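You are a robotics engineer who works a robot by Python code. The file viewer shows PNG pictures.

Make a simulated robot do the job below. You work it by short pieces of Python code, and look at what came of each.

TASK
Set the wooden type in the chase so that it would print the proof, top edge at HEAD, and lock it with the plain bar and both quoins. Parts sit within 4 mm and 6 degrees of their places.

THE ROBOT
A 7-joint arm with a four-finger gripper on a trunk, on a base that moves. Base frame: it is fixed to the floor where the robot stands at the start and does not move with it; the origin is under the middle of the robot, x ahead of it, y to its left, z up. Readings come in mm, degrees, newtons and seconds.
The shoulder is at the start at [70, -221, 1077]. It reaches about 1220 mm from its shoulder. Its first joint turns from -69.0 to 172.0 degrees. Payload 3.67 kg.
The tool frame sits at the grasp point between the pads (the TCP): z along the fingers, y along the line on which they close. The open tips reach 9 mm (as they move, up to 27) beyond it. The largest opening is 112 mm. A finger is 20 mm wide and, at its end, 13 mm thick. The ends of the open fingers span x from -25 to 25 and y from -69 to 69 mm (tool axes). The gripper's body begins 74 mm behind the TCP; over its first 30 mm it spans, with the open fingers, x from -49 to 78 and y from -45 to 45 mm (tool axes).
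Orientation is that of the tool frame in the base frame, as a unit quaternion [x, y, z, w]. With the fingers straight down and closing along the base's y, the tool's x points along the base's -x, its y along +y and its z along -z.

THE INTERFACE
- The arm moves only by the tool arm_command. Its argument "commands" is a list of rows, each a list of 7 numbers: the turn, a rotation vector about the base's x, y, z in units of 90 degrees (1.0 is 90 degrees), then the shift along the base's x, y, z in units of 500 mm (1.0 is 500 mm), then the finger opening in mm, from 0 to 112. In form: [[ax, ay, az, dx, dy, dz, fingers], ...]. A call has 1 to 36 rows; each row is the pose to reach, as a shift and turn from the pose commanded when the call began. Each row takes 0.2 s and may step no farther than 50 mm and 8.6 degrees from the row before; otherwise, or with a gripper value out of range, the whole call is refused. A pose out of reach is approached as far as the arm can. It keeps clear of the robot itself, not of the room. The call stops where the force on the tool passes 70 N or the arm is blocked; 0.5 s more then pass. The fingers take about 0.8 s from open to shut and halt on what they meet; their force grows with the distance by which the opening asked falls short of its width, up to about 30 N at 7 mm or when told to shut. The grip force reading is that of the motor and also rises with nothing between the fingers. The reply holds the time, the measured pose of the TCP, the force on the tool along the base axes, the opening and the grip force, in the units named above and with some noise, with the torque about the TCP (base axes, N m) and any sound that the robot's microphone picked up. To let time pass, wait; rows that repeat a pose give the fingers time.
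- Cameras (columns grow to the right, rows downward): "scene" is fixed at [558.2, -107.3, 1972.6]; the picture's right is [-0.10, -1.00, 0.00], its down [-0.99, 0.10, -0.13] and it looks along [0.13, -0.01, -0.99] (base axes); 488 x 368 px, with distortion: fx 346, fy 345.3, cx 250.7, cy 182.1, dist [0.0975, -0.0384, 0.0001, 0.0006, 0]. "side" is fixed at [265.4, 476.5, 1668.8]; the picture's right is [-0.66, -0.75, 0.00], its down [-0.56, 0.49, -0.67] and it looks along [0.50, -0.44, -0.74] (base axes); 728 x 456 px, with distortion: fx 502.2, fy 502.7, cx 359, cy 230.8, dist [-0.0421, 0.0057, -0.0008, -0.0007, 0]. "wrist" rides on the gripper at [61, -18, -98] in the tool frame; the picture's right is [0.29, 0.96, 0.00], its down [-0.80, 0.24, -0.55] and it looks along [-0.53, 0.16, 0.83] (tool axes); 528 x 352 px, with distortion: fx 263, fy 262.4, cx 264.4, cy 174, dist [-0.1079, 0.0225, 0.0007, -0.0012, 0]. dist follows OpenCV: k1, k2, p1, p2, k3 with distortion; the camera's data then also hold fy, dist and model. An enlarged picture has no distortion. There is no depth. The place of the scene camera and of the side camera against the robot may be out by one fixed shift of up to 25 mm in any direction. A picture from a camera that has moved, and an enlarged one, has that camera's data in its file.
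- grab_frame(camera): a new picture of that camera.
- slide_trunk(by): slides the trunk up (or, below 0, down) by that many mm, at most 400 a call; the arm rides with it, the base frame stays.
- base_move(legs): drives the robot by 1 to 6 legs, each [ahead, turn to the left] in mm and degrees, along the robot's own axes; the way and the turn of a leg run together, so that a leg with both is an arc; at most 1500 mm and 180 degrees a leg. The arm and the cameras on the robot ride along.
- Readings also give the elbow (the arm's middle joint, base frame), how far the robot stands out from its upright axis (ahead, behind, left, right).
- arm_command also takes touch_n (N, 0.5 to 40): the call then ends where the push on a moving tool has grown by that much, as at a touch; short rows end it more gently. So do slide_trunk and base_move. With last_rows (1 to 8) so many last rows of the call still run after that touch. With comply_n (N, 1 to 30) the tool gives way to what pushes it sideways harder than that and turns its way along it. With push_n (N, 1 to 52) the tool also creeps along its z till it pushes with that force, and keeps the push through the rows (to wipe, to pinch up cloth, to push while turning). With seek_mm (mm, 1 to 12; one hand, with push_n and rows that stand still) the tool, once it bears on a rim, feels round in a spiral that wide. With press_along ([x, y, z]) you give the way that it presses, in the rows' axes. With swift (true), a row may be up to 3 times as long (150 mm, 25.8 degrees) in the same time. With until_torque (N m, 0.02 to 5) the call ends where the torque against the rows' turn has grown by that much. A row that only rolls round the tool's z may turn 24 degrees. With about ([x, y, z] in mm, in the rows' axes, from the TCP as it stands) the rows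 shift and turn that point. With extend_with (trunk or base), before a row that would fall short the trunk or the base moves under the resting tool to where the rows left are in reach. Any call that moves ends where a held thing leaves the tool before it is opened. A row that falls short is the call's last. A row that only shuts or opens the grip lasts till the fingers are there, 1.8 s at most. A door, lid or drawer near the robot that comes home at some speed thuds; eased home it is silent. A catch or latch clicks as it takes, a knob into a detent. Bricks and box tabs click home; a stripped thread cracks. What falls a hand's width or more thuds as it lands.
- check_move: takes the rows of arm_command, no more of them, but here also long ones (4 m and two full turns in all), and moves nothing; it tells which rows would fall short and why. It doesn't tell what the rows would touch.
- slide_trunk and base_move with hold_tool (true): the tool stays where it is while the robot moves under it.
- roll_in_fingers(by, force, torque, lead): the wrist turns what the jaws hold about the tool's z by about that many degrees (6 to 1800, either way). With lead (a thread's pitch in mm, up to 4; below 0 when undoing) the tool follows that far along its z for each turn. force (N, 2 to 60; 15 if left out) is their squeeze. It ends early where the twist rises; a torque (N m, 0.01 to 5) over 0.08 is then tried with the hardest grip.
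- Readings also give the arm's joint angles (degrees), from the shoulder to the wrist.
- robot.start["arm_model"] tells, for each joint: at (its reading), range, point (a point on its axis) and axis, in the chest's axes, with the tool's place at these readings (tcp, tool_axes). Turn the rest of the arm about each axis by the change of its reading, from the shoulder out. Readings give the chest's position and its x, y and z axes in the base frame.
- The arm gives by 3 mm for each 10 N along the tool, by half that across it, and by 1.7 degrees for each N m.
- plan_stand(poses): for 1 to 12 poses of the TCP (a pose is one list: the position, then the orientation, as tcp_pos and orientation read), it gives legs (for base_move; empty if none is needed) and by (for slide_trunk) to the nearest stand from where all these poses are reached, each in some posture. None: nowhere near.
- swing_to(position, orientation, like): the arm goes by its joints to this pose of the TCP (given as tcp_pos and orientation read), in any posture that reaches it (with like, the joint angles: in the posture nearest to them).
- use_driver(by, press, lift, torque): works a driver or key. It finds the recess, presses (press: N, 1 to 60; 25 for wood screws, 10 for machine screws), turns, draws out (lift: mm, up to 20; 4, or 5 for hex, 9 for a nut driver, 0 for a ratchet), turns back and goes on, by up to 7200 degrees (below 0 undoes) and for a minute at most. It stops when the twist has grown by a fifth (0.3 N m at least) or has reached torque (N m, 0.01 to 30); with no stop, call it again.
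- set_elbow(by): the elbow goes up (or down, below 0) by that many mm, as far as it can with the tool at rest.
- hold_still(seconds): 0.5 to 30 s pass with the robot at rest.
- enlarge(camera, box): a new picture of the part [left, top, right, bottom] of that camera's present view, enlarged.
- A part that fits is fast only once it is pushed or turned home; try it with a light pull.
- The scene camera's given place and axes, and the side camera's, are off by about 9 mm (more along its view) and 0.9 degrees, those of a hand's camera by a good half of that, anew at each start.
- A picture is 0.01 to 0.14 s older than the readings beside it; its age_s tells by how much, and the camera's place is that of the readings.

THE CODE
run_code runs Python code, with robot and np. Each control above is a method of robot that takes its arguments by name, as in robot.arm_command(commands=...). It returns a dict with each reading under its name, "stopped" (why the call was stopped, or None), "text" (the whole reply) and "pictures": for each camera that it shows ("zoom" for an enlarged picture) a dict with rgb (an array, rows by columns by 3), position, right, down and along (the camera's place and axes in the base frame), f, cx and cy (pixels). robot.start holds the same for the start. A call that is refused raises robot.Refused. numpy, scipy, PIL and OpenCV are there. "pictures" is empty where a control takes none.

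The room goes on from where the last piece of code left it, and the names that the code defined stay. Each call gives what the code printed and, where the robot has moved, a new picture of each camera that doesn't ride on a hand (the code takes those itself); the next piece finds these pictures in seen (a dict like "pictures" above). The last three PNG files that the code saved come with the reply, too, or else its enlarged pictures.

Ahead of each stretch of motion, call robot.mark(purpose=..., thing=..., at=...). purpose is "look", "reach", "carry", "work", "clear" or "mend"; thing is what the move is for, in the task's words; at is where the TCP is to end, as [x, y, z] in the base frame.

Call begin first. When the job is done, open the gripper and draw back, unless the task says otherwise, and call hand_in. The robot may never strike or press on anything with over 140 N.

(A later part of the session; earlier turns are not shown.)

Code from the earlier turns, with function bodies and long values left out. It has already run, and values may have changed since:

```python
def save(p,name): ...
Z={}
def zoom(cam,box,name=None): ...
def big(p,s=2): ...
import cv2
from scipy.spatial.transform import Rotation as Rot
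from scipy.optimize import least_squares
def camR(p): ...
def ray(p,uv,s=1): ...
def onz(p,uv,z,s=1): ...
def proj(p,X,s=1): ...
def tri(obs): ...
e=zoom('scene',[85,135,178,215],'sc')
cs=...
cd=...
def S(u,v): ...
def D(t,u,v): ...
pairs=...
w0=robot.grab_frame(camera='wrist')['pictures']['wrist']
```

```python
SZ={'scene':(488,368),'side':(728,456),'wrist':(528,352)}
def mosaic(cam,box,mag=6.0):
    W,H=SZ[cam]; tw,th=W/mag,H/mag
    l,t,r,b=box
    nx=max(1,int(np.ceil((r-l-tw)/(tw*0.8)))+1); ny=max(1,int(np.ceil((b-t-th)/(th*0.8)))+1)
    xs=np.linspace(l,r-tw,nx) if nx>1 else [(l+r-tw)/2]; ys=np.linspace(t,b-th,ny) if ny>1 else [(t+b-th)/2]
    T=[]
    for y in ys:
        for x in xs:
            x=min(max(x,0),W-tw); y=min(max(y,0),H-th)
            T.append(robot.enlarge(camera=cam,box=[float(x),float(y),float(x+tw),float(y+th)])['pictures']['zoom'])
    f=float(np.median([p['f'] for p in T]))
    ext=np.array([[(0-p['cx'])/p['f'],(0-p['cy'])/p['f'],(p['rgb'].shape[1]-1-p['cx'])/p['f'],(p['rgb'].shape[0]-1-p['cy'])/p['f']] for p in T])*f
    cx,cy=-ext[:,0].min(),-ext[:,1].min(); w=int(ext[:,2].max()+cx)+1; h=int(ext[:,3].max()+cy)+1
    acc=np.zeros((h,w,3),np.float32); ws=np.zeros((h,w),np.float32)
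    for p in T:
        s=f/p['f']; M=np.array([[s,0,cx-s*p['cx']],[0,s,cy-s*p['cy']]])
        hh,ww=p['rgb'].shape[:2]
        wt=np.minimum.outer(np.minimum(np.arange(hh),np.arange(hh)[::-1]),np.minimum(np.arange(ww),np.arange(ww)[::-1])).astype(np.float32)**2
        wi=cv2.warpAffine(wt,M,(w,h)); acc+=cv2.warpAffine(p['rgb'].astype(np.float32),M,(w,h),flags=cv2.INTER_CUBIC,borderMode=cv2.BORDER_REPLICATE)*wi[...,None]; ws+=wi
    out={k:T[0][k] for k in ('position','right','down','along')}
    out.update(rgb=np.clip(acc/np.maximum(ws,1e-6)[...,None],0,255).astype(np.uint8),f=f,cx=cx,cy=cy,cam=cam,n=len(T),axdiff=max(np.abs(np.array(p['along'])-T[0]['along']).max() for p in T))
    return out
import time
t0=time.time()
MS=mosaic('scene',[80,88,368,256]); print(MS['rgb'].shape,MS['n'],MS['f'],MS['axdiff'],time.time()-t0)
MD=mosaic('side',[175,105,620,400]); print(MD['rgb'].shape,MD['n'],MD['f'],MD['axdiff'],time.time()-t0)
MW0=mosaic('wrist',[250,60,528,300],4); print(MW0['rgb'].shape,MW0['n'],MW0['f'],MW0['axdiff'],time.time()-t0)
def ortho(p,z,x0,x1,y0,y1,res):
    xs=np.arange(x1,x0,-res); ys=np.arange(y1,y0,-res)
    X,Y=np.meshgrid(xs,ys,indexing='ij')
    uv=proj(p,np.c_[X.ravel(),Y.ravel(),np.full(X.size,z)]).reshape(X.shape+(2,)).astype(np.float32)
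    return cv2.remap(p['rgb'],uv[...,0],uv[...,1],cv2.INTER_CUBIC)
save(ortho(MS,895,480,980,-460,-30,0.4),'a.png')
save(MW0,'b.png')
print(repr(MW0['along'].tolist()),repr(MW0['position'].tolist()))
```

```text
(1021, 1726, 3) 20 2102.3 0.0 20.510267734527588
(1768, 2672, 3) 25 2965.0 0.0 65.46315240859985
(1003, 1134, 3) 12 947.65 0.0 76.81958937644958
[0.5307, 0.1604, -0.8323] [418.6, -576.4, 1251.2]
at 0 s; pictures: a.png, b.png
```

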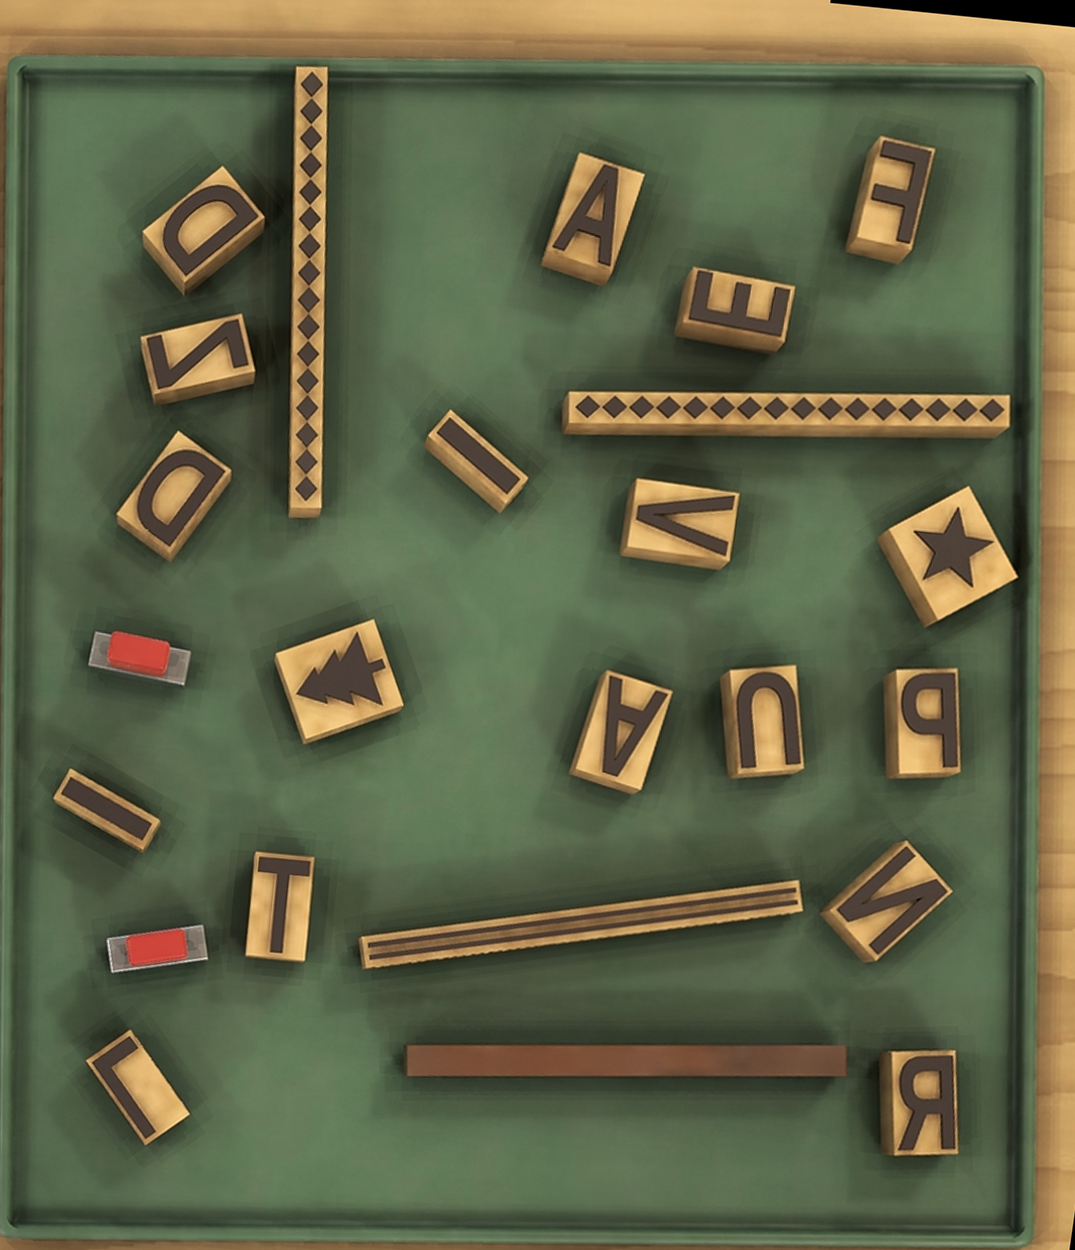

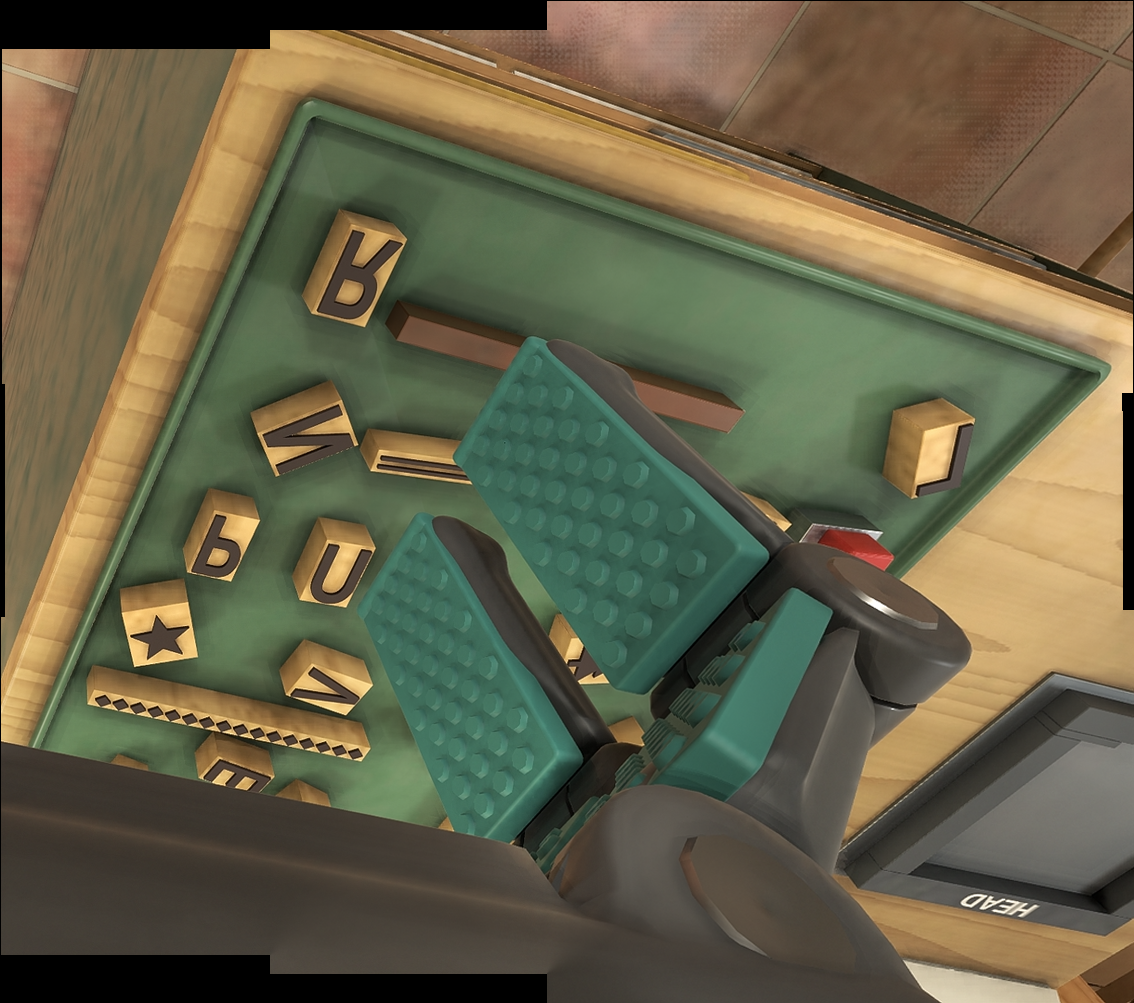

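```python
from scipy.ndimage import map_coordinates, gaussian_filter
raw={'D1':([(223,166),(264,213),(184,278),(143,231)],(0.77,-0.63)),'D2':([(178,431),(231,468),(169,550),(117,513)],(0.6,-0.8)),
'Z':([(141,337),(242,314),(255,372),(154,395)],(0.97,-0.22)),'E':([(692,267),(795,284),(784,342),(683,324)],(0.99,0.16)),
'F':([(880,137),(936,147),(914,248),(857,236)],(0.22,-0.98)),'A1':([(580,152),(645,172),(612,270),(548,250)],(0.31,-0.95)),
'A2':([(608,670),(673,688),(644,787),(578,768)],(-0.28,0.96)),'V':([(636,478),(740,490),(732,558),(628,546)],(0.99,0.12)),
'I1':([(449,410),(528,477),(507,502),(427,435)],(-0.76,-0.65)),'I2':([(71,769),(160,820),(144,848),(54,796)],(-0.87,-0.5)),
'N':([(907,841),(952,891),(874,960),(828,910)],(0.75,-0.66)),'L':([(131,1030),(189,1113),(145,1144),(87,1060)],(0.57,0.82)),
'star':([(969,486),(1018,577),(934,620),(885,529)],(0.49,0.87)),'tree':([(374,619),(403,702),(304,737),(275,653)],(-0.94,0.33)),
'T':([(255,852),(314,856),(305,961),(246,956)],(0.08,-1)),'U':([(729,668),(795,665),(803,768),(736,773)],(0.07,1)),
'P':([(896,669),(958,668),(960,771),(899,772)],(0,-1)),'R':([(893,1051),(956,1050),(958,1154),(894,1155)],(0,-1)),
'B1':([(296,66),(328,66),(321,509),(289,509)],(-1,0)),'B2':([(568,391),(1010,395),(1010,426),(568,423)],(0,-1)),
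'rule':([(361,937),(799,880),(802,911),(365,968)],(-0.13,-1)),'bar':([(407,1045),(846,1046),(846,1076),(407,1076)],(0,-1)),
'Q1':([(93,631),(190,651),(185,681),(88,660)],(0.2,-1)),'Q2':([(108,939),(203,925),(207,957),(112,972)],(-0.14,-1))}
def uvec(a): return np.array([np.cos(np.radians(a)),np.sin(np.radians(a))])
def wrap(a): return (a+180)%360-180
B={}
for k,(c,u) in raw.items():
    c=np.array(c,float); P=np.c_[980-0.4*c[:,1],-30-0.4*c[:,0]]; u=np.array([-u[1],-u[0]],float); u/=np.linalg.norm(u)
    e1=(P[1]-P[0]+P[2]-P[3])/2; e2=(P[2]-P[1]+P[3]-P[0])/2
    lo,sh=(e1,e2) if np.linalg.norm(e1)>np.linalg.norm(e2) else (e2,e1)
    a0=np.degrees(np.arctan2(lo[1],lo[0])); a=max([a0+90*i for i in range(4)],key=lambda a:uvec(a)@u)
    el,ew=(e1,e2) if abs(e1@u)/np.linalg.norm(e1)>0.7 else (e2,e1)
    B[k]=dict(x=P[:,0].mean(),y=P[:,1].mean(),a=wrap(a),l=np.linalg.norm(el),w=np.linalg.norm(ew),z0=872.,z1=895.)
    print(k,{q:round(v,1) for q,v in B[k].items()})
def corners(b):
    u=uvec(b['a']); v=np.array([-u[1],u[0]]); c=np.array([b['x'],b['y']])
    P=[c+u*b['l']/2*i+v*b['w']/2*j for i,j in ((1,1),(-1,1),(-1,-1),(1,-1))]
    return np.array([[*p,b['z1']] for p in P]+[[*p,b['z0']] for p in P])
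# side-face i lies between corner i and i+1
def vis_edges(b,o):
    C=corners(b); c=C.mean(0); fv=[]
    for i in range(4):
        m=(C[i]+C[(i+1)%4])/2; n=(m-c)*[1,1,0]; n/=np.linalg.norm(n); d=(o-m)/np.linalg.norm(o-m); fv.append(n@d)
    E=[]
    for i in range(4):
        j=(i+1)%4
        E.append((i,j,'top' if fv[i]>0 else 'sil',fv[i]))
        if fv[i]>0: E.append((i+4,j+4,'bot',fv[i]))
        if fv[i]>0 or fv[i-1]>0: E.append((i,i+4,'vert' if (fv[i]>0 and fv[i-1]>0) else 'vsil',max(fv[i],fv[i-1])))
    return E
def draw(p,boxes,s=1,img=None,col=(255,0,0)):
    im=np.ascontiguousarray(big(p,s) if img is None else img)
    for b in boxes:
        uv=proj(p,corners(b),s)
        for i,j,t,_ in vis_edges(b,np.array(p['position'])):
            if np.abs(uv[[i,j]]).max()<1e4: cv2.line(im,tuple((uv[i]*16).round().astype(int).tolist()),tuple((uv[j]*16).round().astype(int).tolist()),col,1,cv2.LINE_AA,4)
    return im
save(draw(MW0,B.values()),'a.png')
```

```text
D1 {'x': np.float64(891.2), 'y': np.float64(-111.4), 'a': np.float64(-50.9), 'l': np.float64(41.2), 'w': np.float64(24.9), 'z0': 872.0, 'z1': 895.0}
D2 {'x': np.float64(783.8), 'y': np.float64(-99.5), 'a': np.float64(-36.9), 'l': np.float64(41.0), 'w': np.float64(25.7), 'z0': 872.0, 'z1': 895.0}
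Z {'x': np.float64(838.2), 'y': np.float64(-109.2), 'a': np.float64(-77.2), 'l': np.float64(41.4), 'w': np.float64(23.8), 'z0': 872.0, 'z1': 895.0}
E {'x': np.float64(858.3), 'y': np.float64(-325.4), 'a': np.float64(-99.7), 'l': np.float64(41.4), 'w': np.float64(23.3), 'z0': 872.0, 'z1': 895.0}
F {'x': np.float64(903.2), 'y': np.float64(-388.7), 'a': np.float64(-12.7), 'l': np.float64(41.0), 'w': np.float64(23.0), 'z0': 872.0, 'z1': 895.0}
A1 {'x': np.float64(895.6), 'y': np.float64(-268.5), 'a': np.float64(-18.3), 'l': np.float64(41.3), 'w': np.float64(27.0), 'z0': 872.0, 'z1': 895.0}
A2 {'x': np.float64(688.7), 'y': np.float64(-280.3), 'a': np.float64(163.3), 'l': np.float64(41.1), 'w': np.float64(27.2), 'z0': 872.0, 'z1': 895.0}
V {'x': np.float64(772.8), 'y': np.float64(-303.6), 'a': np.float64(-96.6), 'l': np.float64(41.9), 'w': np.float64(27.4), 'z0': 872.0, 'z1': 895.0}
I1 {'x': np.float64(797.6), 'y': np.float64(-221.1), 'a': np.float64(49.9), 'l': np.float64(41.6), 'w': np.float64(13.2), 'z0': 872.0, 'z1': 895.0}
I2 {'x': np.float64(656.7), 'y': np.float64(-72.9), 'a': np.float64(60.1), 'l': np.float64(41.3), 'w': np.float64(12.8), 'z0': 872.0, 'z1': 895.0}
N {'x': np.float64(619.8), 'y': np.float64(-386.1), 'a': np.float64(-48.7), 'l': np.float64(41.8), 'w': np.float64(27.0), 'z0': 872.0, 'z1': 895.0}
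L {'x': np.float64(545.3), 'y': np.float64(-85.2), 'a': np.float64(-145.2), 'l': np.float64(40.7), 'w': np.float64(21.4), 'z0': 872.0, 'z1': 895.0}
star {'x': np.float64(758.8), 'y': np.float64(-410.6), 'a': np.float64(-151.7), 'l': np.float64(41.3), 'w': np.float64(37.7), 'z0': 872.0, 'z1': 895.0}
tree {'x': np.float64(708.9), 'y': np.float64(-165.6), 'a': np.float64(109.2), 'l': np.float64(41.9), 'w': np.float64(35.4), 'z0': 872.0, 'z1': 895.0}
T {'x': np.float64(617.5), 'y': np.float64(-142.0), 'a': np.float64(-4.9), 'l': np.float64(42.0), 'w': np.float64(23.7), 'z0': 872.0, 'z1': 895.0}
U {'x': np.float64(692.6), 'y': np.float64(-336.3), 'a': np.float64(-175.9), 'l': np.float64(41.7), 'w': np.float64(26.6), 'z0': 872.0, 'z1': 895.0}
P {'x': np.float64(692.0), 'y': np.float64(-401.3), 'a': np.float64(1.4), 'l': np.float64(41.2), 'w': np.float64(24.6), 'z0': 872.0, 'z1': 895.0}
R {'x': np.float64(539.0), 'y': np.float64(-400.1), 'a': np.float64(0.8), 'l': np.float64(41.6), 'w': np.float64(25.4), 'z0': 872.0, 'z1': 895.0}
B1 {'x': np.float64(865.0), 'y': np.float64(-153.4), 'a': np.float64(89.1), 'l': np.float64(12.8), 'w': np.float64(177.2), 'z0': 872.0, 'z1': 895.0}
B2 {'x': np.float64(816.5), 'y': np.float64(-345.6), 'a': np.float64(-0.5), 'l': np.float64(12.6), 'w': np.float64(176.8), 'z0': 872.0, 'z1': 895.0}
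rule {'x': np.float64(610.4), 'y': np.float64(-262.7), 'a': np.float64(7.4), 'l': np.float64(12.5), 'w': np.float64(176.5), 'z0': 872.0, 'z1': 895.0}
bar {'x': np.float64(555.7), 'y': np.float64(-280.6), 'a': np.float64(-0.1), 'l': np.float64(12.2), 'w': np.float64(175.6), 'z0': 872.0, 'z1': 895.0}
Q1 {'x': np.float64(717.7), 'y': np.float64(-85.6), 'a': np.float64(-11.9), 'l': np.float64(12.0), 'w': np.float64(39.7), 'z0': 872.0, 'z1': 895.0}
Q2 {'x': np.float64(600.7), 'y': np.float64(-93.0), 'a': np.float64(8.7), 'l': np.float64(13.1), 'w': np.float64(38.4), 'z0': 872.0, 'z1': 895.0}
at 0 s; pictures: a.png
```

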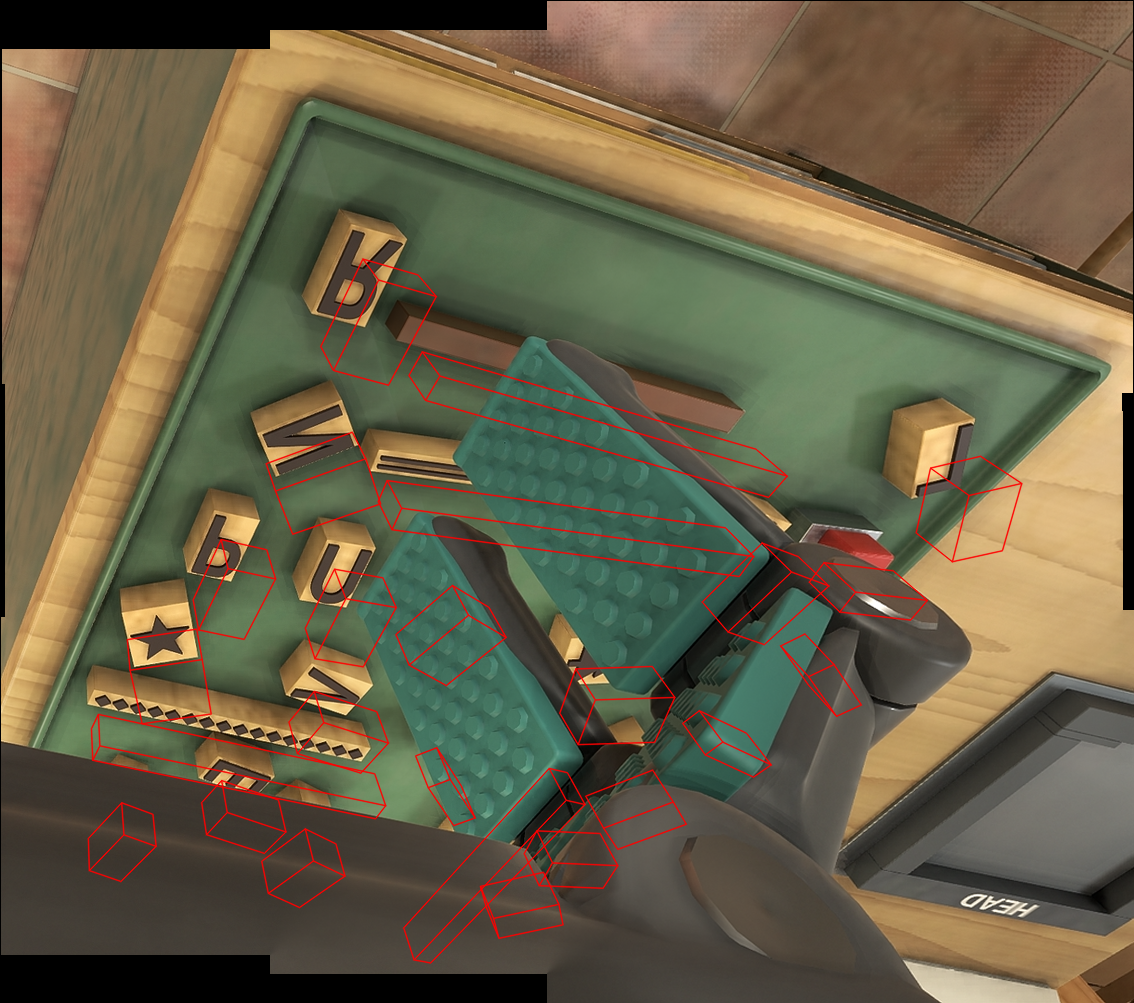

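```python
# --- camera corrections: rotation (deg, camera axes) and shift (mm; base axes for fixed cameras, camera axes for the wrist)
G={}
for c in ('scene','side','wrist'):
    for i in range(6): G[c,i]=0.
def cor(p,g=None):
    g=G if g is None else g
    c=p['cam']; v=np.array([g[c,i] for i in range(6)]); R=camR(p); o=np.array(p['position'],float)
    o2=o+(R.T@v[3:] if c=='wrist' else v[3:]); R2=Rot.from_rotvec(np.radians(v[:3])).as_matrix()@R
    if ('view',p.get('id'),0) in g:
        w=np.array([g['view',p['id'],i] for i in range(6)]); o2=o2+w[3:]; R2=R2@Rot.from_rotvec(np.radians(w[:3])).as_matrix()
    q=dict(p); q.update(position=o2,right=R2[0],down=R2[1],along=R2[2]); return q
for p in Z.values(): p['cam']='scene' if p['position'][2]>1900 else 'side'
good=[q for q in pairs if q[0] not in('Da','Db','st3','R4')]
wpts={'R':(357,272),'N':(307,432),'P':(221,545),'U':(338,568),'star':(161,632),'V':(328,688),'L':(945,456)}
keys=list(G)
def res(x):
    g=dict(zip(keys,x)); zt,zc,zp=x[-3:]; r=[]
    for k,a,b in good:
        z=zc if k[0] in 'oi' else zp if k[0]=='p' else zt
        X=onz(cor(a[0],g),a[1],z,a[2]); r+=list((proj(cor(b[0],g),X,b[2])[0]-b[1])/3)
    for k,uv in wpts.items():
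        su=proj(MS,[B[k]['x'],B[k]['y'],895]); X=onz(cor(MS,g),su,zt); r+=list((proj(cor(MW0,g),X)[0]-uv)/4)
    for k,uv in (('pFR',(1057,674)),('pHR',(837,867)),('iHR',(913,879))):
        X=onz(cor(Z['sc'],g),cs[k],zp if k[0]=='p' else zc,2.5); r+=list((proj(cor(MW0,g),X)[0]-uv)/4)
    return np.r_[r,campri(g)]
def campri(g):
    a=np.array([g['scene',i] for i in range(6)]);b=np.array([g['side',i] for i in range(6)]);w=np.array([g['wrist',i] for i in range(6)])
    return np.r_[a[:3]/0.55,b[:3]/0.55,(a[3:]-b[3:])/8,(a[3:]+b[3:])/2/14,w[:3]/0.32,w[3:]/3]
s=least_squares(res,np.r_[np.zeros(18),895,881,865]); print(s.x,np.sqrt(np.mean(s.fun**2)))
G.update(zip(keys,s.x)); zt,zc,zp=s.x[-3:]
for k,b in B.items():
    C=onz(cor(MS),proj(MS,corners(b)[:4]),zt); m=C.mean(0); e=(C[0]-C[1]+C[3]-C[2])/2; f=(C[0]-C[3]+C[1]-C[2])/2
    b.update(x=m[0],y=m[1],a=np.degrees(np.arctan2(e[1],e[0])),l=np.linalg.norm(e),w=np.linalg.norm(f),z1=zt,z0=zt-22)
save(draw(cor(MW0),B.values()),'a.png'); save(draw(cor(MD),B.values())[:1300,800:],'b.png')
```

```text
[ -0.27   0.09   0.36 -15.31   1.09 -12.89   0.54   0.26   0.09 -16.5    1.22 -19.66  -0.13   0.29  -0.21  -0.26   0.98  -0.24 853.08 846.66 830.27] 0.7066413822402946
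at 0 s; pictures: a.png, b.png
```

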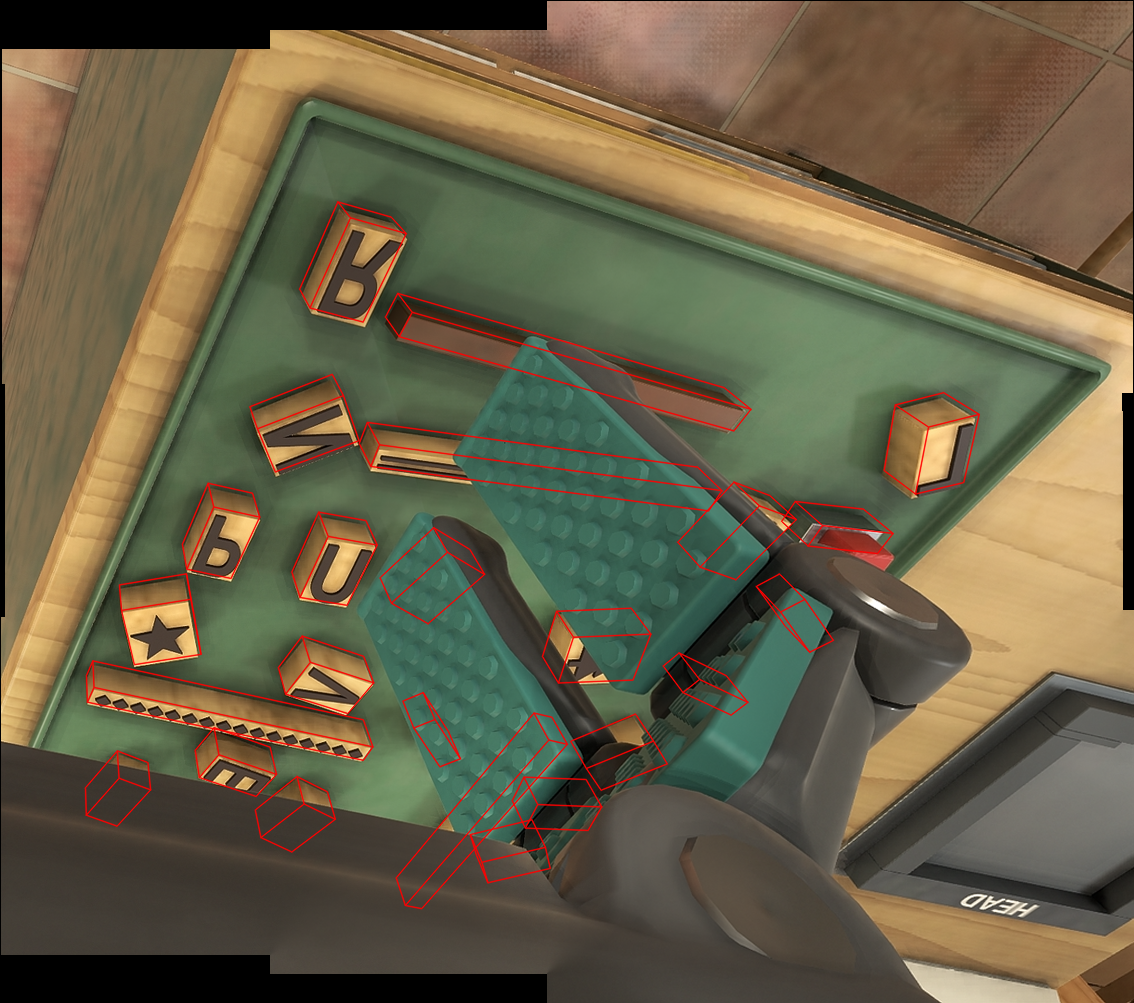

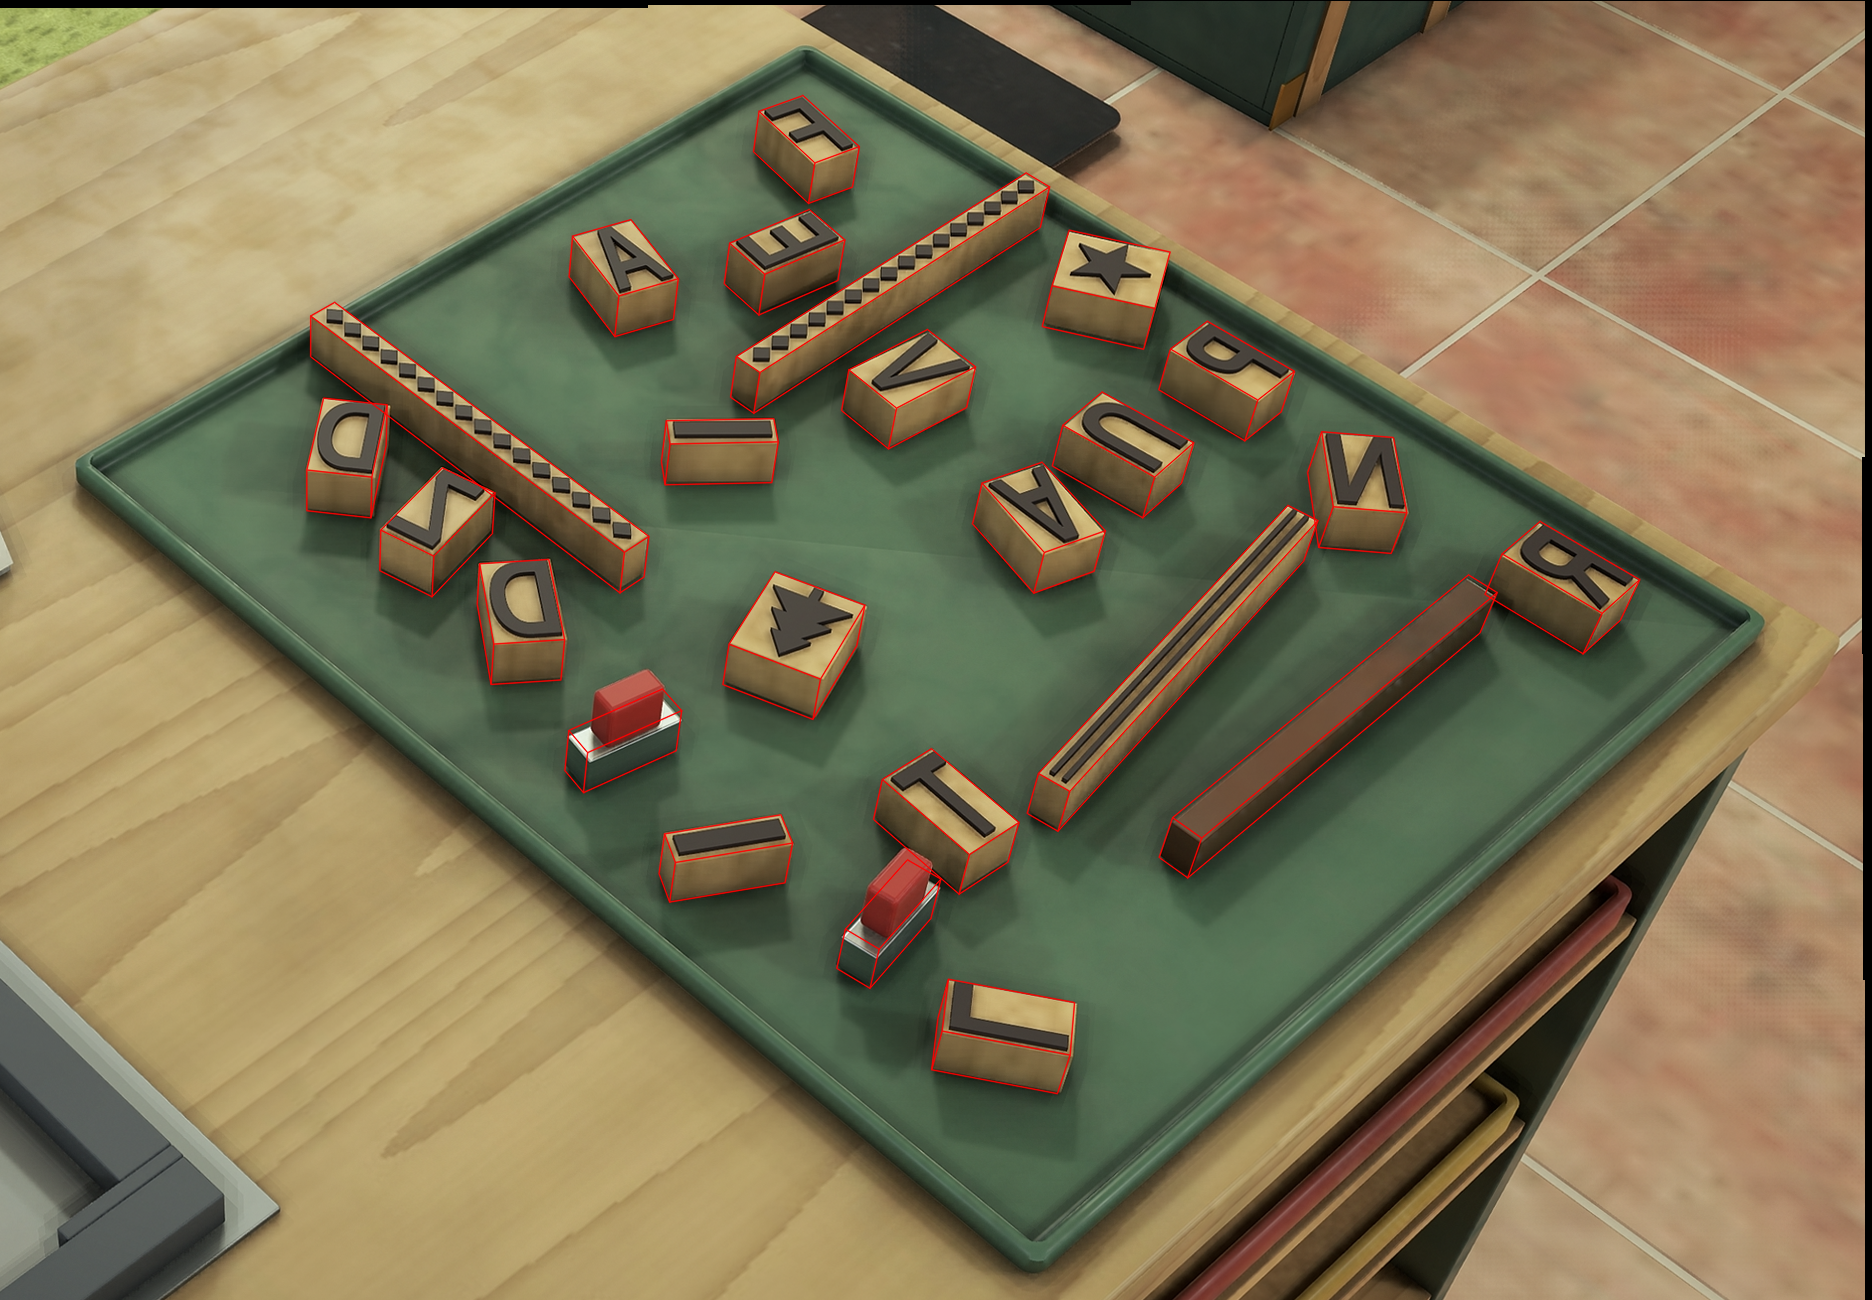

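```python
# chase in its own frame: u toward HEAD, v to the left; origin = middle of the inner opening
cS=cor(Z['sc'])
pts={k:onz(cS,cs[k],zp if k[0]=='p' else zc,2.5)[0] for k in cs}
ex={'n1':(351,732),'n1b':(352,750),'n2':(503,716),'n2b':(504,735),'n3':(678,698),'n3b':(679,717),'n4':(832,683),'n4b':(833,702)}
pts.update({k:onz(cS,ex[k],zc,2.5)[0] for k in ex})
cc=np.mean([pts[k] for k in('iHL','iHR','iFL','iFR')],0); e=pts['iHL']-pts['iHR']+pts['iFL']-pts['iFR']+pts['oHL']-pts['oHR']+pts['oFL']-pts['oFR']
ca=np.degrees(np.arctan2(e[1],e[0]))-90; print(cc,ca)
for k,p in pts.items(): print(k,np.array([(p-cc)[:2]@uvec(ca),(p-cc)[:2]@uvec(ca+90)]))
for k,b in B.items(): print(k,round(b['l'],1),round(b['w'],1),end=' | ')
```

```text
[755.21 269.3  846.66] 0.6254480254046797
oHL [ 97.1  113.36]
oHR [  97.2  -113.42]
oFL [-99.12 113.02]
oFR [ -99.47 -113.62]
iHL [72.88 91.68]
iHR [ 73.03 -91.95]
iFL [-73.    91.94]
iFR [-72.91 -91.67]
pHL [104.51 130.41]
pHR [ 104.05 -130.73]
pFL [-106.43  130.36]
pFR [-106.74 -131.04]
n1 [-73.76  65.99]
n1b [-78.78  65.97]
n2 [-73.69  23.94]
n2b [-78.98  23.96]
n3 [-73.72 -24.51]
n3b [-79.02 -24.46]
n4 [-73.99 -67.19]
n4b [-79.29 -67.11]
D1 42.4 25.7 | D2 42.2 26.4 | Z 42.6 24.5 | E 42.6 24.0 | F 42.2 23.7 | A1 42.5 27.8 | A2 42.3 28.0 | V 43.0 28.2 | I1 42.8 13.6 | I2 42.4 13.2 | N 43.0 27.8 | L 41.8 22.0 | star 42.5 38.8 | tree 43.1 36.4 | T 43.1 24.3 | U 42.9 27.4 | P 42.4 25.3 | R 42.7 26.1 | B1 13.2 182.5 | B2 13.0 181.8 | rule 12.8 181.3 | bar 12.5 180.3 | Q1 12.3 40.8 | Q2 13.5 39.5 |
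at 0 s; pictures: none, as the robot has not moved
```

```python
OB={}
def addbox(name,x,y,a,lk,wk,z0k,hk):
    G[name,'x'],G[name,'y'],G[name,'a']=x,y,a; OB[name]=dict(kind='box',k=[(name,'x'),(name,'y'),(name,'a'),lk,wk,z0k,hk])
G.update(LL=42.5,H=20.,ztray=zt-20,Hbar=18.,Hq=16.,Ql=13.,Qw=40.,zbed=zp,Hc=zc-zp)
for k,b in B.items():
    if k[0]=='Q': addbox(k,b['x'],b['y'],b['a'],'Ql','Qw','ztray','Hq'); continue
    lk='LL'
    if k in('B1','B2','rule','bar'): lk=('l',k); G[lk]=b['l']
    wk=('w',k.rstrip('12')); G[wk]=b['w']
    addbox(k,b['x'],b['y'],b['a'],lk,wk,'ztray','Hbar' if k=='bar' else 'H')
G.update({('C','x'):cc[0],('C','y'):cc[1],('C','a'):ca,'Cw':183.6,'Ch':73.,'Cf':73.7,'Cn':79.,'Cow':226.7,'Coh':97.1,'Cof':99.3,'Cn1':66.5,'Cn2':24.2,'Pw':261.3,'Ph':104.3,'Pf':106.6})
OB['C']=dict(kind='chase',k=[('C','x'),('C','y'),('C','a'),'Cw','Ch','Cf','Cn','Cow','Coh','Cof','Cn1','Cn2','Pw','Ph','Pf','zbed','Hc'])
def getbox(name,g=None):
    g=G if g is None else g
    x,y,a,l,w,z0,h=[g[k] for k in OB[name]['k']]; return dict(x=x,y=y,a=a,l=l,w=w,z0=z0,z1=z0+h)
def opts(name,g):
    o=OB[name]
    if o['kind']=='box': return corners(getbox(name,g))
    x,y,a,W,h,f,n,ow,oh,of,n1,n2,pw,ph,pf,zb,hc=[g[k] for k in o['k']]
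    inner=[(h,W/2),(-f,W/2),(-f,n1),(-n,n1),(-n,n2),(-f,n2),(-f,-n2),(-n,-n2),(-n,-n1),(-f,-n1),(-f,-W/2),(h,-W/2)]
    outer=[(oh,ow/2),(-of,ow/2),(-of,-ow/2),(oh,-ow/2)]; pl=[(ph,pw/2),(-pf,pw/2),(-pf,-pw/2),(ph,-pw/2)]
    L=np.array([(*p,zb+hc) for p in inner+outer]+[(*p,zb) for p in inner+outer+pl])
    u=uvec(a); return np.c_[np.array([x,y])+L[:,:1]*u+L[:,1:2]*np.array([-u[1],u[0]]),L[:,2]]
def oedges(name,o):
    if OB[name]['kind']=='box': return vis_edges(getbox(name),o)
    P=opts(name,G); E=[]
    for i in range(12):
        j=(i+1)%12; d=P[j]-P[i]; n=np.array([-d[1],d[0],0]); n/=np.linalg.norm(n); v=o-(P[i]+P[j])/2; fv=n@v/np.linalg.norm(v)
        E.append((i,j,'c_top' if fv>0 else 'c_sil',fv))
        if fv>0.15 and i in(0,10,11): E.append((i+16,j+16,'c_bot',fv))
    for i in range(4):
        j=(i+1)%4; d=P[12+j]-P[12+i]; n=-np.array([-d[1],d[0],0]); n/=np.linalg.norm(n); v=o-(P[12+i]+P[12+j])/2; fv=n@v/np.linalg.norm(v)
        E.append((12+i,12+j,'c_top' if fv>0 else 'c_sil',fv))
        E.append((32+i,32+j,'c_plate',fv))
    return E
def hidden(X,o,boxes,pad=0.6):
    hid=np.zeros(len(X),bool)
    for b in boxes:
        u=uvec(b['a']); R=np.array([[u[0],u[1],0],[-u[1],u[0],0],[0,0,1]]); c=np.array([b['x'],b['y'],(b['z0']+b['z1'])/2]); hs=np.array([b['l'],b['w'],b['z1']-b['z0']])/2+pad
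        p=(X-c)@R.T; d=(o-X)@R.T; d[np.abs(d)<1e-9]=1e-9
        t1=(-hs-p)/d; t2=(hs-p)/d; tn=np.minimum(t1,t2).max(1); tf=np.maximum(t1,t2).min(1); hid|=(tf>np.maximum(tn,0))&(tn<1)
    return hid
def gripmask(p):
    if 'mask' in p: return p['mask']
    return None
def find_edges(p,names,r=4,others=None,kinds=None,step=10,thr=5):
    q=cor(p); o=q['position']; out=[]
    if 'sm' not in p: p['sm']=gaussian_filter(p['rgb'].astype(np.float32),(0.7,0.7,0))
    im=p['sm']; Hh,Ww=im.shape[:2]; ss=np.arange(-r-1,r+1.01,0.25); mask=p.get('mask')
    allb={n:getbox(n) for n in (names if others is None else others) if OB[n]['kind']=='box'}
    for n,b in list(allb.items()):
        if n[0]=='Q': allb[n+'tab']=dict(b,w=25,l=11,z0=b['z1'],z1=b['z1']+20)
    for name in names:
        P=opts(name,G)
        if ((P-o)@q['along']).min()<30: continue
        uv=proj(q,P); near=[b for n,b in allb.items() if n!=name and np.hypot(b['x']-P[:,0].mean(),b['y']-P[:,1].mean())<220]
        for i,j,t,fv in oedges(name,o):
            if kinds and t not in kinds: continue
            L=np.linalg.norm(uv[j]-uv[i])
            if L<14: continue
            d=(uv[j]-uv[i])/L; nn=np.array([-d[1],d[0]])
            if OB[name]['kind']=='box':
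                ref=uv[:4].mean(0) if t in('top','sil') else uv.mean(0)
                if nn@((uv[i]+uv[j])/2-ref)<0: nn=-nn
                if t in('top','bot'):
                    wd=abs(nn@(uv[i%4]-uv[i%4+4]))
                    if wd<5: continue
                if t=='vert': continue
                if t=='vsil' and fv<0.15: continue
            m=int(min(max(L//step,1),12 if t[0]!='c' else 24)); ts=(np.arange(m)+0.5)/m*0.8+0.1
            X=P[i]+ts[:,None]*(P[j]-P[i]); c=proj(q,X)
            ok=(c[:,0]>r+6)&(c[:,0]<Ww-r-6)&(c[:,1]>r+6)&(c[:,1]<Hh-r-6)&~hidden(X,o,near)
            if mask is not None:
                ci=np.clip(c.round().astype(int),0,[Ww-1,Hh-1]); ok&=~mask[ci[:,1],ci[:,0]]
            c=c[ok]
            if not len(c): continue
            g=c[:,None,None,:]+ss[None,:,None,None]*nn+np.arange(-3,3.1,1.5)[None,None,:,None]*d
            pr=np.stack([map_coordinates(im[...,ch],[g[...,1],g[...,0]],order=1).mean(2) for ch in range(3)],-1)
            gr=(pr[:,4:]-pr[:,:-4]); s2=ss[2:-2]
            if t[0]=='c' or name[0]=='Q': sc=np.linalg.norm(gr,axis=2)/1.7
            elif name.startswith('bar'): sc=np.linalg.norm(gr,axis=2)/1.7
            else: sc=-gr[...,0]
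            for cc_,s_ in zip(c,sc):
                k=np.argmax(s_)
                if 1<k<len(s_)-2 and s_[k]>(thr if t[0]!='c' else thr*0.5):
                    den=s_[k-2]-2*s_[k]+s_[k+2]; off=0.25*(s_[k-2]-s_[k+2])/den if den<0 else 0
                    out.append((name,i,j,*(cc_+(s2[k]+off)*nn),t))
    return out
WT={'sil':1,'top':0.8,'bot':0.6,'vsil':0.7,'c_sil':1,'c_top':0.8,'c_bot':0.4,'c_plate':0.6}
def solve(views,free,extra=None,it=6,verbose=True):
    names=sorted({e[0] for p in views for e in p['E']}); off={};n=0
    for k in names: off[k]=n; n+=len(opts(k,G))
    D_=[(p,np.array([off[e[0]]+e[1] for e in p['E']]),np.array([off[e[0]]+e[2] for e in p['E']]),np.array([e[3:5] for e in p['E']]),np.array([WT[e[5]] for e in p['E']])/p.get('sig',0.8)) for p in views if len(p['E'])]
    base={k:opts(k,G) for k in names}
    def f(g,key=None):
        P=np.vstack([opts(k,g) if (key is None or key in OB[k]['k']) else base[k] for k in names]); r=[]
        for p,a,b,uv,w in D_:
            U=proj(cor(p,g),P); d=U[b]-U[a]; d/=np.linalg.norm(d,axis=1,keepdims=True); e=uv-U[a]; r.append((e[:,0]*d[:,1]-e[:,1]*d[:,0])*w)
        pri=[campri(g)*PW]+[np.array([g['view',p['id'],i] for i in range(6)])/np.array([.03,.03,.03,.25,.25,.25])*PW for p in views if ('view',p.get('id'),0) in g]
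        if extra: pri.append(extra(g)*PW)
        return np.concatenate(r),np.concatenate(pri)
    for _ in range(it):
        base={k:opts(k,G) for k in names}; r0,p0=f(G); w=np.r_[1/np.sqrt(1+(r0/1.0)**2),np.ones(len(p0))]; y=np.r_[r0,p0]; J=np.zeros((len(y),len(free)))
        for c,k in enumerate(free):
            g=dict(G); g[k]+=1e-3; J[:,c]=(np.r_[f(g,k)]-y)/1e-3
        Jw=J*w[:,None]; A=Jw.T@Jw+1e-3*np.eye(len(free)); dx=-np.linalg.solve(A,Jw.T@(y*w))
        for k,d in zip(free,dx): G[k]+=d
    sd=dict(zip(free,np.sqrt(np.diag(np.linalg.inv(A)))*PW))
    if verbose:
        i=0;r0,_=f(G)
        for p,a,b,uv,w in D_: print(p['cam'],p.get('id'),len(a),'mad px %.2f'%np.median(np.abs(r0[i:i+len(a)]/w)),end='; '); i+=len(a)
        print()
    return sd
PW=3.0
def drawo(p,names,s=1,E=None):
    q=cor(p); im=np.ascontiguousarray(big(p,s))
    for n in names:
        P=opts(n,G)
        if ((P-q['position'])@q['along']).min()<30: continue
        uv=proj(q,P,s)
        for i,j,t,_ in oedges(n,q['position']):
            if np.abs(uv[[i,j]]).max()<1e4: cv2.line(im,tuple((uv[i]*16).round().astype(int).tolist()),tuple((uv[j]*16).round().astype(int).tolist()),(255,0,0),1,cv2.LINE_AA,4)
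    for e in (E or []): cv2.circle(im,(int(round((e[3]+.5)*s-.5)),int(round((e[4]+.5)*s-.5))),1,(0,255,255),-1)
    return im
m=np.zeros(MW0['rgb'].shape[:2],np.uint8)
for poly in ([(445,455),(525,328),(640,360),(780,535),(990,610),(980,700),(920,715),(870,750),(850,860),(940,1003),(0,1003),(0,730),(440,808),(350,605),(415,505),(480,510)],):
    cv2.fillPoly(m,[np.array(poly)],1)
MW0['mask']=m>0; MW0['id']='w0'
TRAY=list(B); ALL=TRAY+['C']
views=[MS,MD,MW0]
for r in (6,4,2.5):
    for p in views: p['E']=find_edges(p,ALL,r)
    sd=solve(views,list(G),it=3)
print({k:(round(G[k],2),round(sd[k],2)) for k in G if not(isinstance(k,tuple) and k[1] in('x','y','a') and k[0]!='C')})
save(drawo(MD,ALL,E=MD['E'])[700:,:1900],'a.png'); save(drawo(MS,ALL,E=MS['E']),'b.png')
```

```text
scene None 820 mad px 0.13; side None 1347 mad px 0.14; wrist w0 444 mad px 0.16; 
scene None 829 mad px 0.13; side None 1391 mad px 0.15; wrist w0 489 mad px 0.14; 
scene None 845 mad px 0.13; side None 1393 mad px 0.16; wrist w0 495 mad px 0.13; 
{('scene', 0): (np.float64(0.09), np.float64(0.22)), ('scene', 1): (np.float64(-0.03), np.float64(0.12)), ('scene', 2): (np.float64(0.27), np.float64(0.23)), ('scene', 3): (np.float64(-6.15), np.float64(5.41)), ('scene', 4): (np.float64(3.75), np.float64(5.39)), ('scene', 5): (np.float64(-14.37), np.float64(6.68)), ('side', 0): (np.float64(0.48), np.float64(0.07)), ('side', 1): (np.float64(-0.06), np.float64(0.17)), ('side', 2): (np.float64(0.12), np.float64(0.17)), ('side', 3): (np.float64(-8.27), np.float64(5.37)), ('side', 4): (np.float64(2.67), np.float64(9.41)), ('side', 5): (np.float64(-22.24), np.float64(4.78)), ('wrist', 0): (np.float64(0.14), np.float64(0.1)), ('wrist', 1): (np.float64(-0.04), np.float64(0.14)), ('wrist', 2): (np.float64(-0.27), np.float64(0.19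)), ('wrist', 3): (np.float64(-0.24), np.float64(2.92)), ('wrist', 4): (np.float64(0.69), np.float64(2.92)), ('wrist', 5): (np.float64(-0.55), np.float64(2.92)), 'LL': (np.float64(42.39), np.float64(0.4)), 'H': (np.float64(20.31), np.float64(0.25)), 'ztray': (np.float64(837.48), np.float64(5.04)), 'Hbar': (np.float64(18.26), np.float64(0.52)), 'Hq': (np.float64(15.46), np.float64(0.61)), 'Ql': (np.float64(14.13), np.float64(0.48)), 'Qw': (np.float64(39.94), np.float64(0.67)), 'zbed': (np.float64(835.05), np.float64(5.16)), 'Hc': (np.float64(16.32), np.float64(0.38)), ('w', 'D'): (np.float64(26.9), np.float64(0.38)), ('w', 'Z'): (np.float64(24.08), np.float64(0.47)), ('w', 'E'): (np.float64(23.31), np.float64(0.55)), ('w', 'F'): (np.float64(23.08), np.float64(0.62)), ('w', 'A'): (np.float64(28.09), np.float64(0.43)), ('w', 'V'): (np.float64(28.16), np.float64(0.48)), ('w', 'I'): (np.float64(14.27), np.float64(0.34)), ('w', 'N'): (np.float64(28.3), np.float64(0.48)), ('w', 'L'): (np.float64(22.26), np.float64(0.44)), ('w', 'star'): (np.float64(37.11), np.float64(0.54)), ('w', 'tree'): (np.float64(37.04), np.float64(0.52)), ('w', 'T'): (np.float64(24.1), np.float64(0.47)), ('w', 'U'): (np.float64(27.36), np.float64(0.52)), ('w', 'P'): (np.float64(25.3), np.float64(0.5)), ('w', 'R'): (np.float64(26.31), np.float64(0.44)), ('l', 'B1'): (np.float64(12.73), np.float64(0.46)), ('w', 'B'): (np.float64(179.97), np.float64(1.73)), ('l', 'B2'): (np.float64(12.89), np.float64(0.35)), ('l', 'rule'): (np.float64(12.76), np.float64(0.34)), ('w', 'rule'): (np.float64(180.22), np.float64(1.78)), ('l', 'bar'): (np.float64(12.51), np.float64(0.32)), ('w', 'bar'): (np.float64(180.15), np.float64(1.77)), ('C', 'x'): (np.float64(756.47), np.float64(33.85)), ('C', 'y'): (np.float64(267.56), np.float64(7.78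)), ('C', 'a'): (np.float64(0.48), np.float64(0.24)), 'Cw': (np.float64(182.11), np.float64(1.65)), 'Ch': (np.float64(72.88), np.float64(33.56)), 'Cf': (np.float64(72.75), np.float64(33.55)), 'Cn': (np.float64(78.79), np.float64(33.55)), 'Cow': (np.float64(225.66), np.float64(2.03)), 'Coh': (np.float64(96.58), np.float64(33.57)), 'Cof': (np.float64(98.33), np.float64(33.55)), 'Cn1': (np.float64(65.6), np.float64(0.85)), 'Cn2': (np.float64(24.31), np.float64(0.7)), 'Pw': (np.float64(259.67), np.float64(2.35)), 'Ph': (np.float64(103.47), np.float64(33.58)), 'Pf': (np.float64(106.08), np.float64(33.55))}
at 0 s; pictures: a.png, b.png
```

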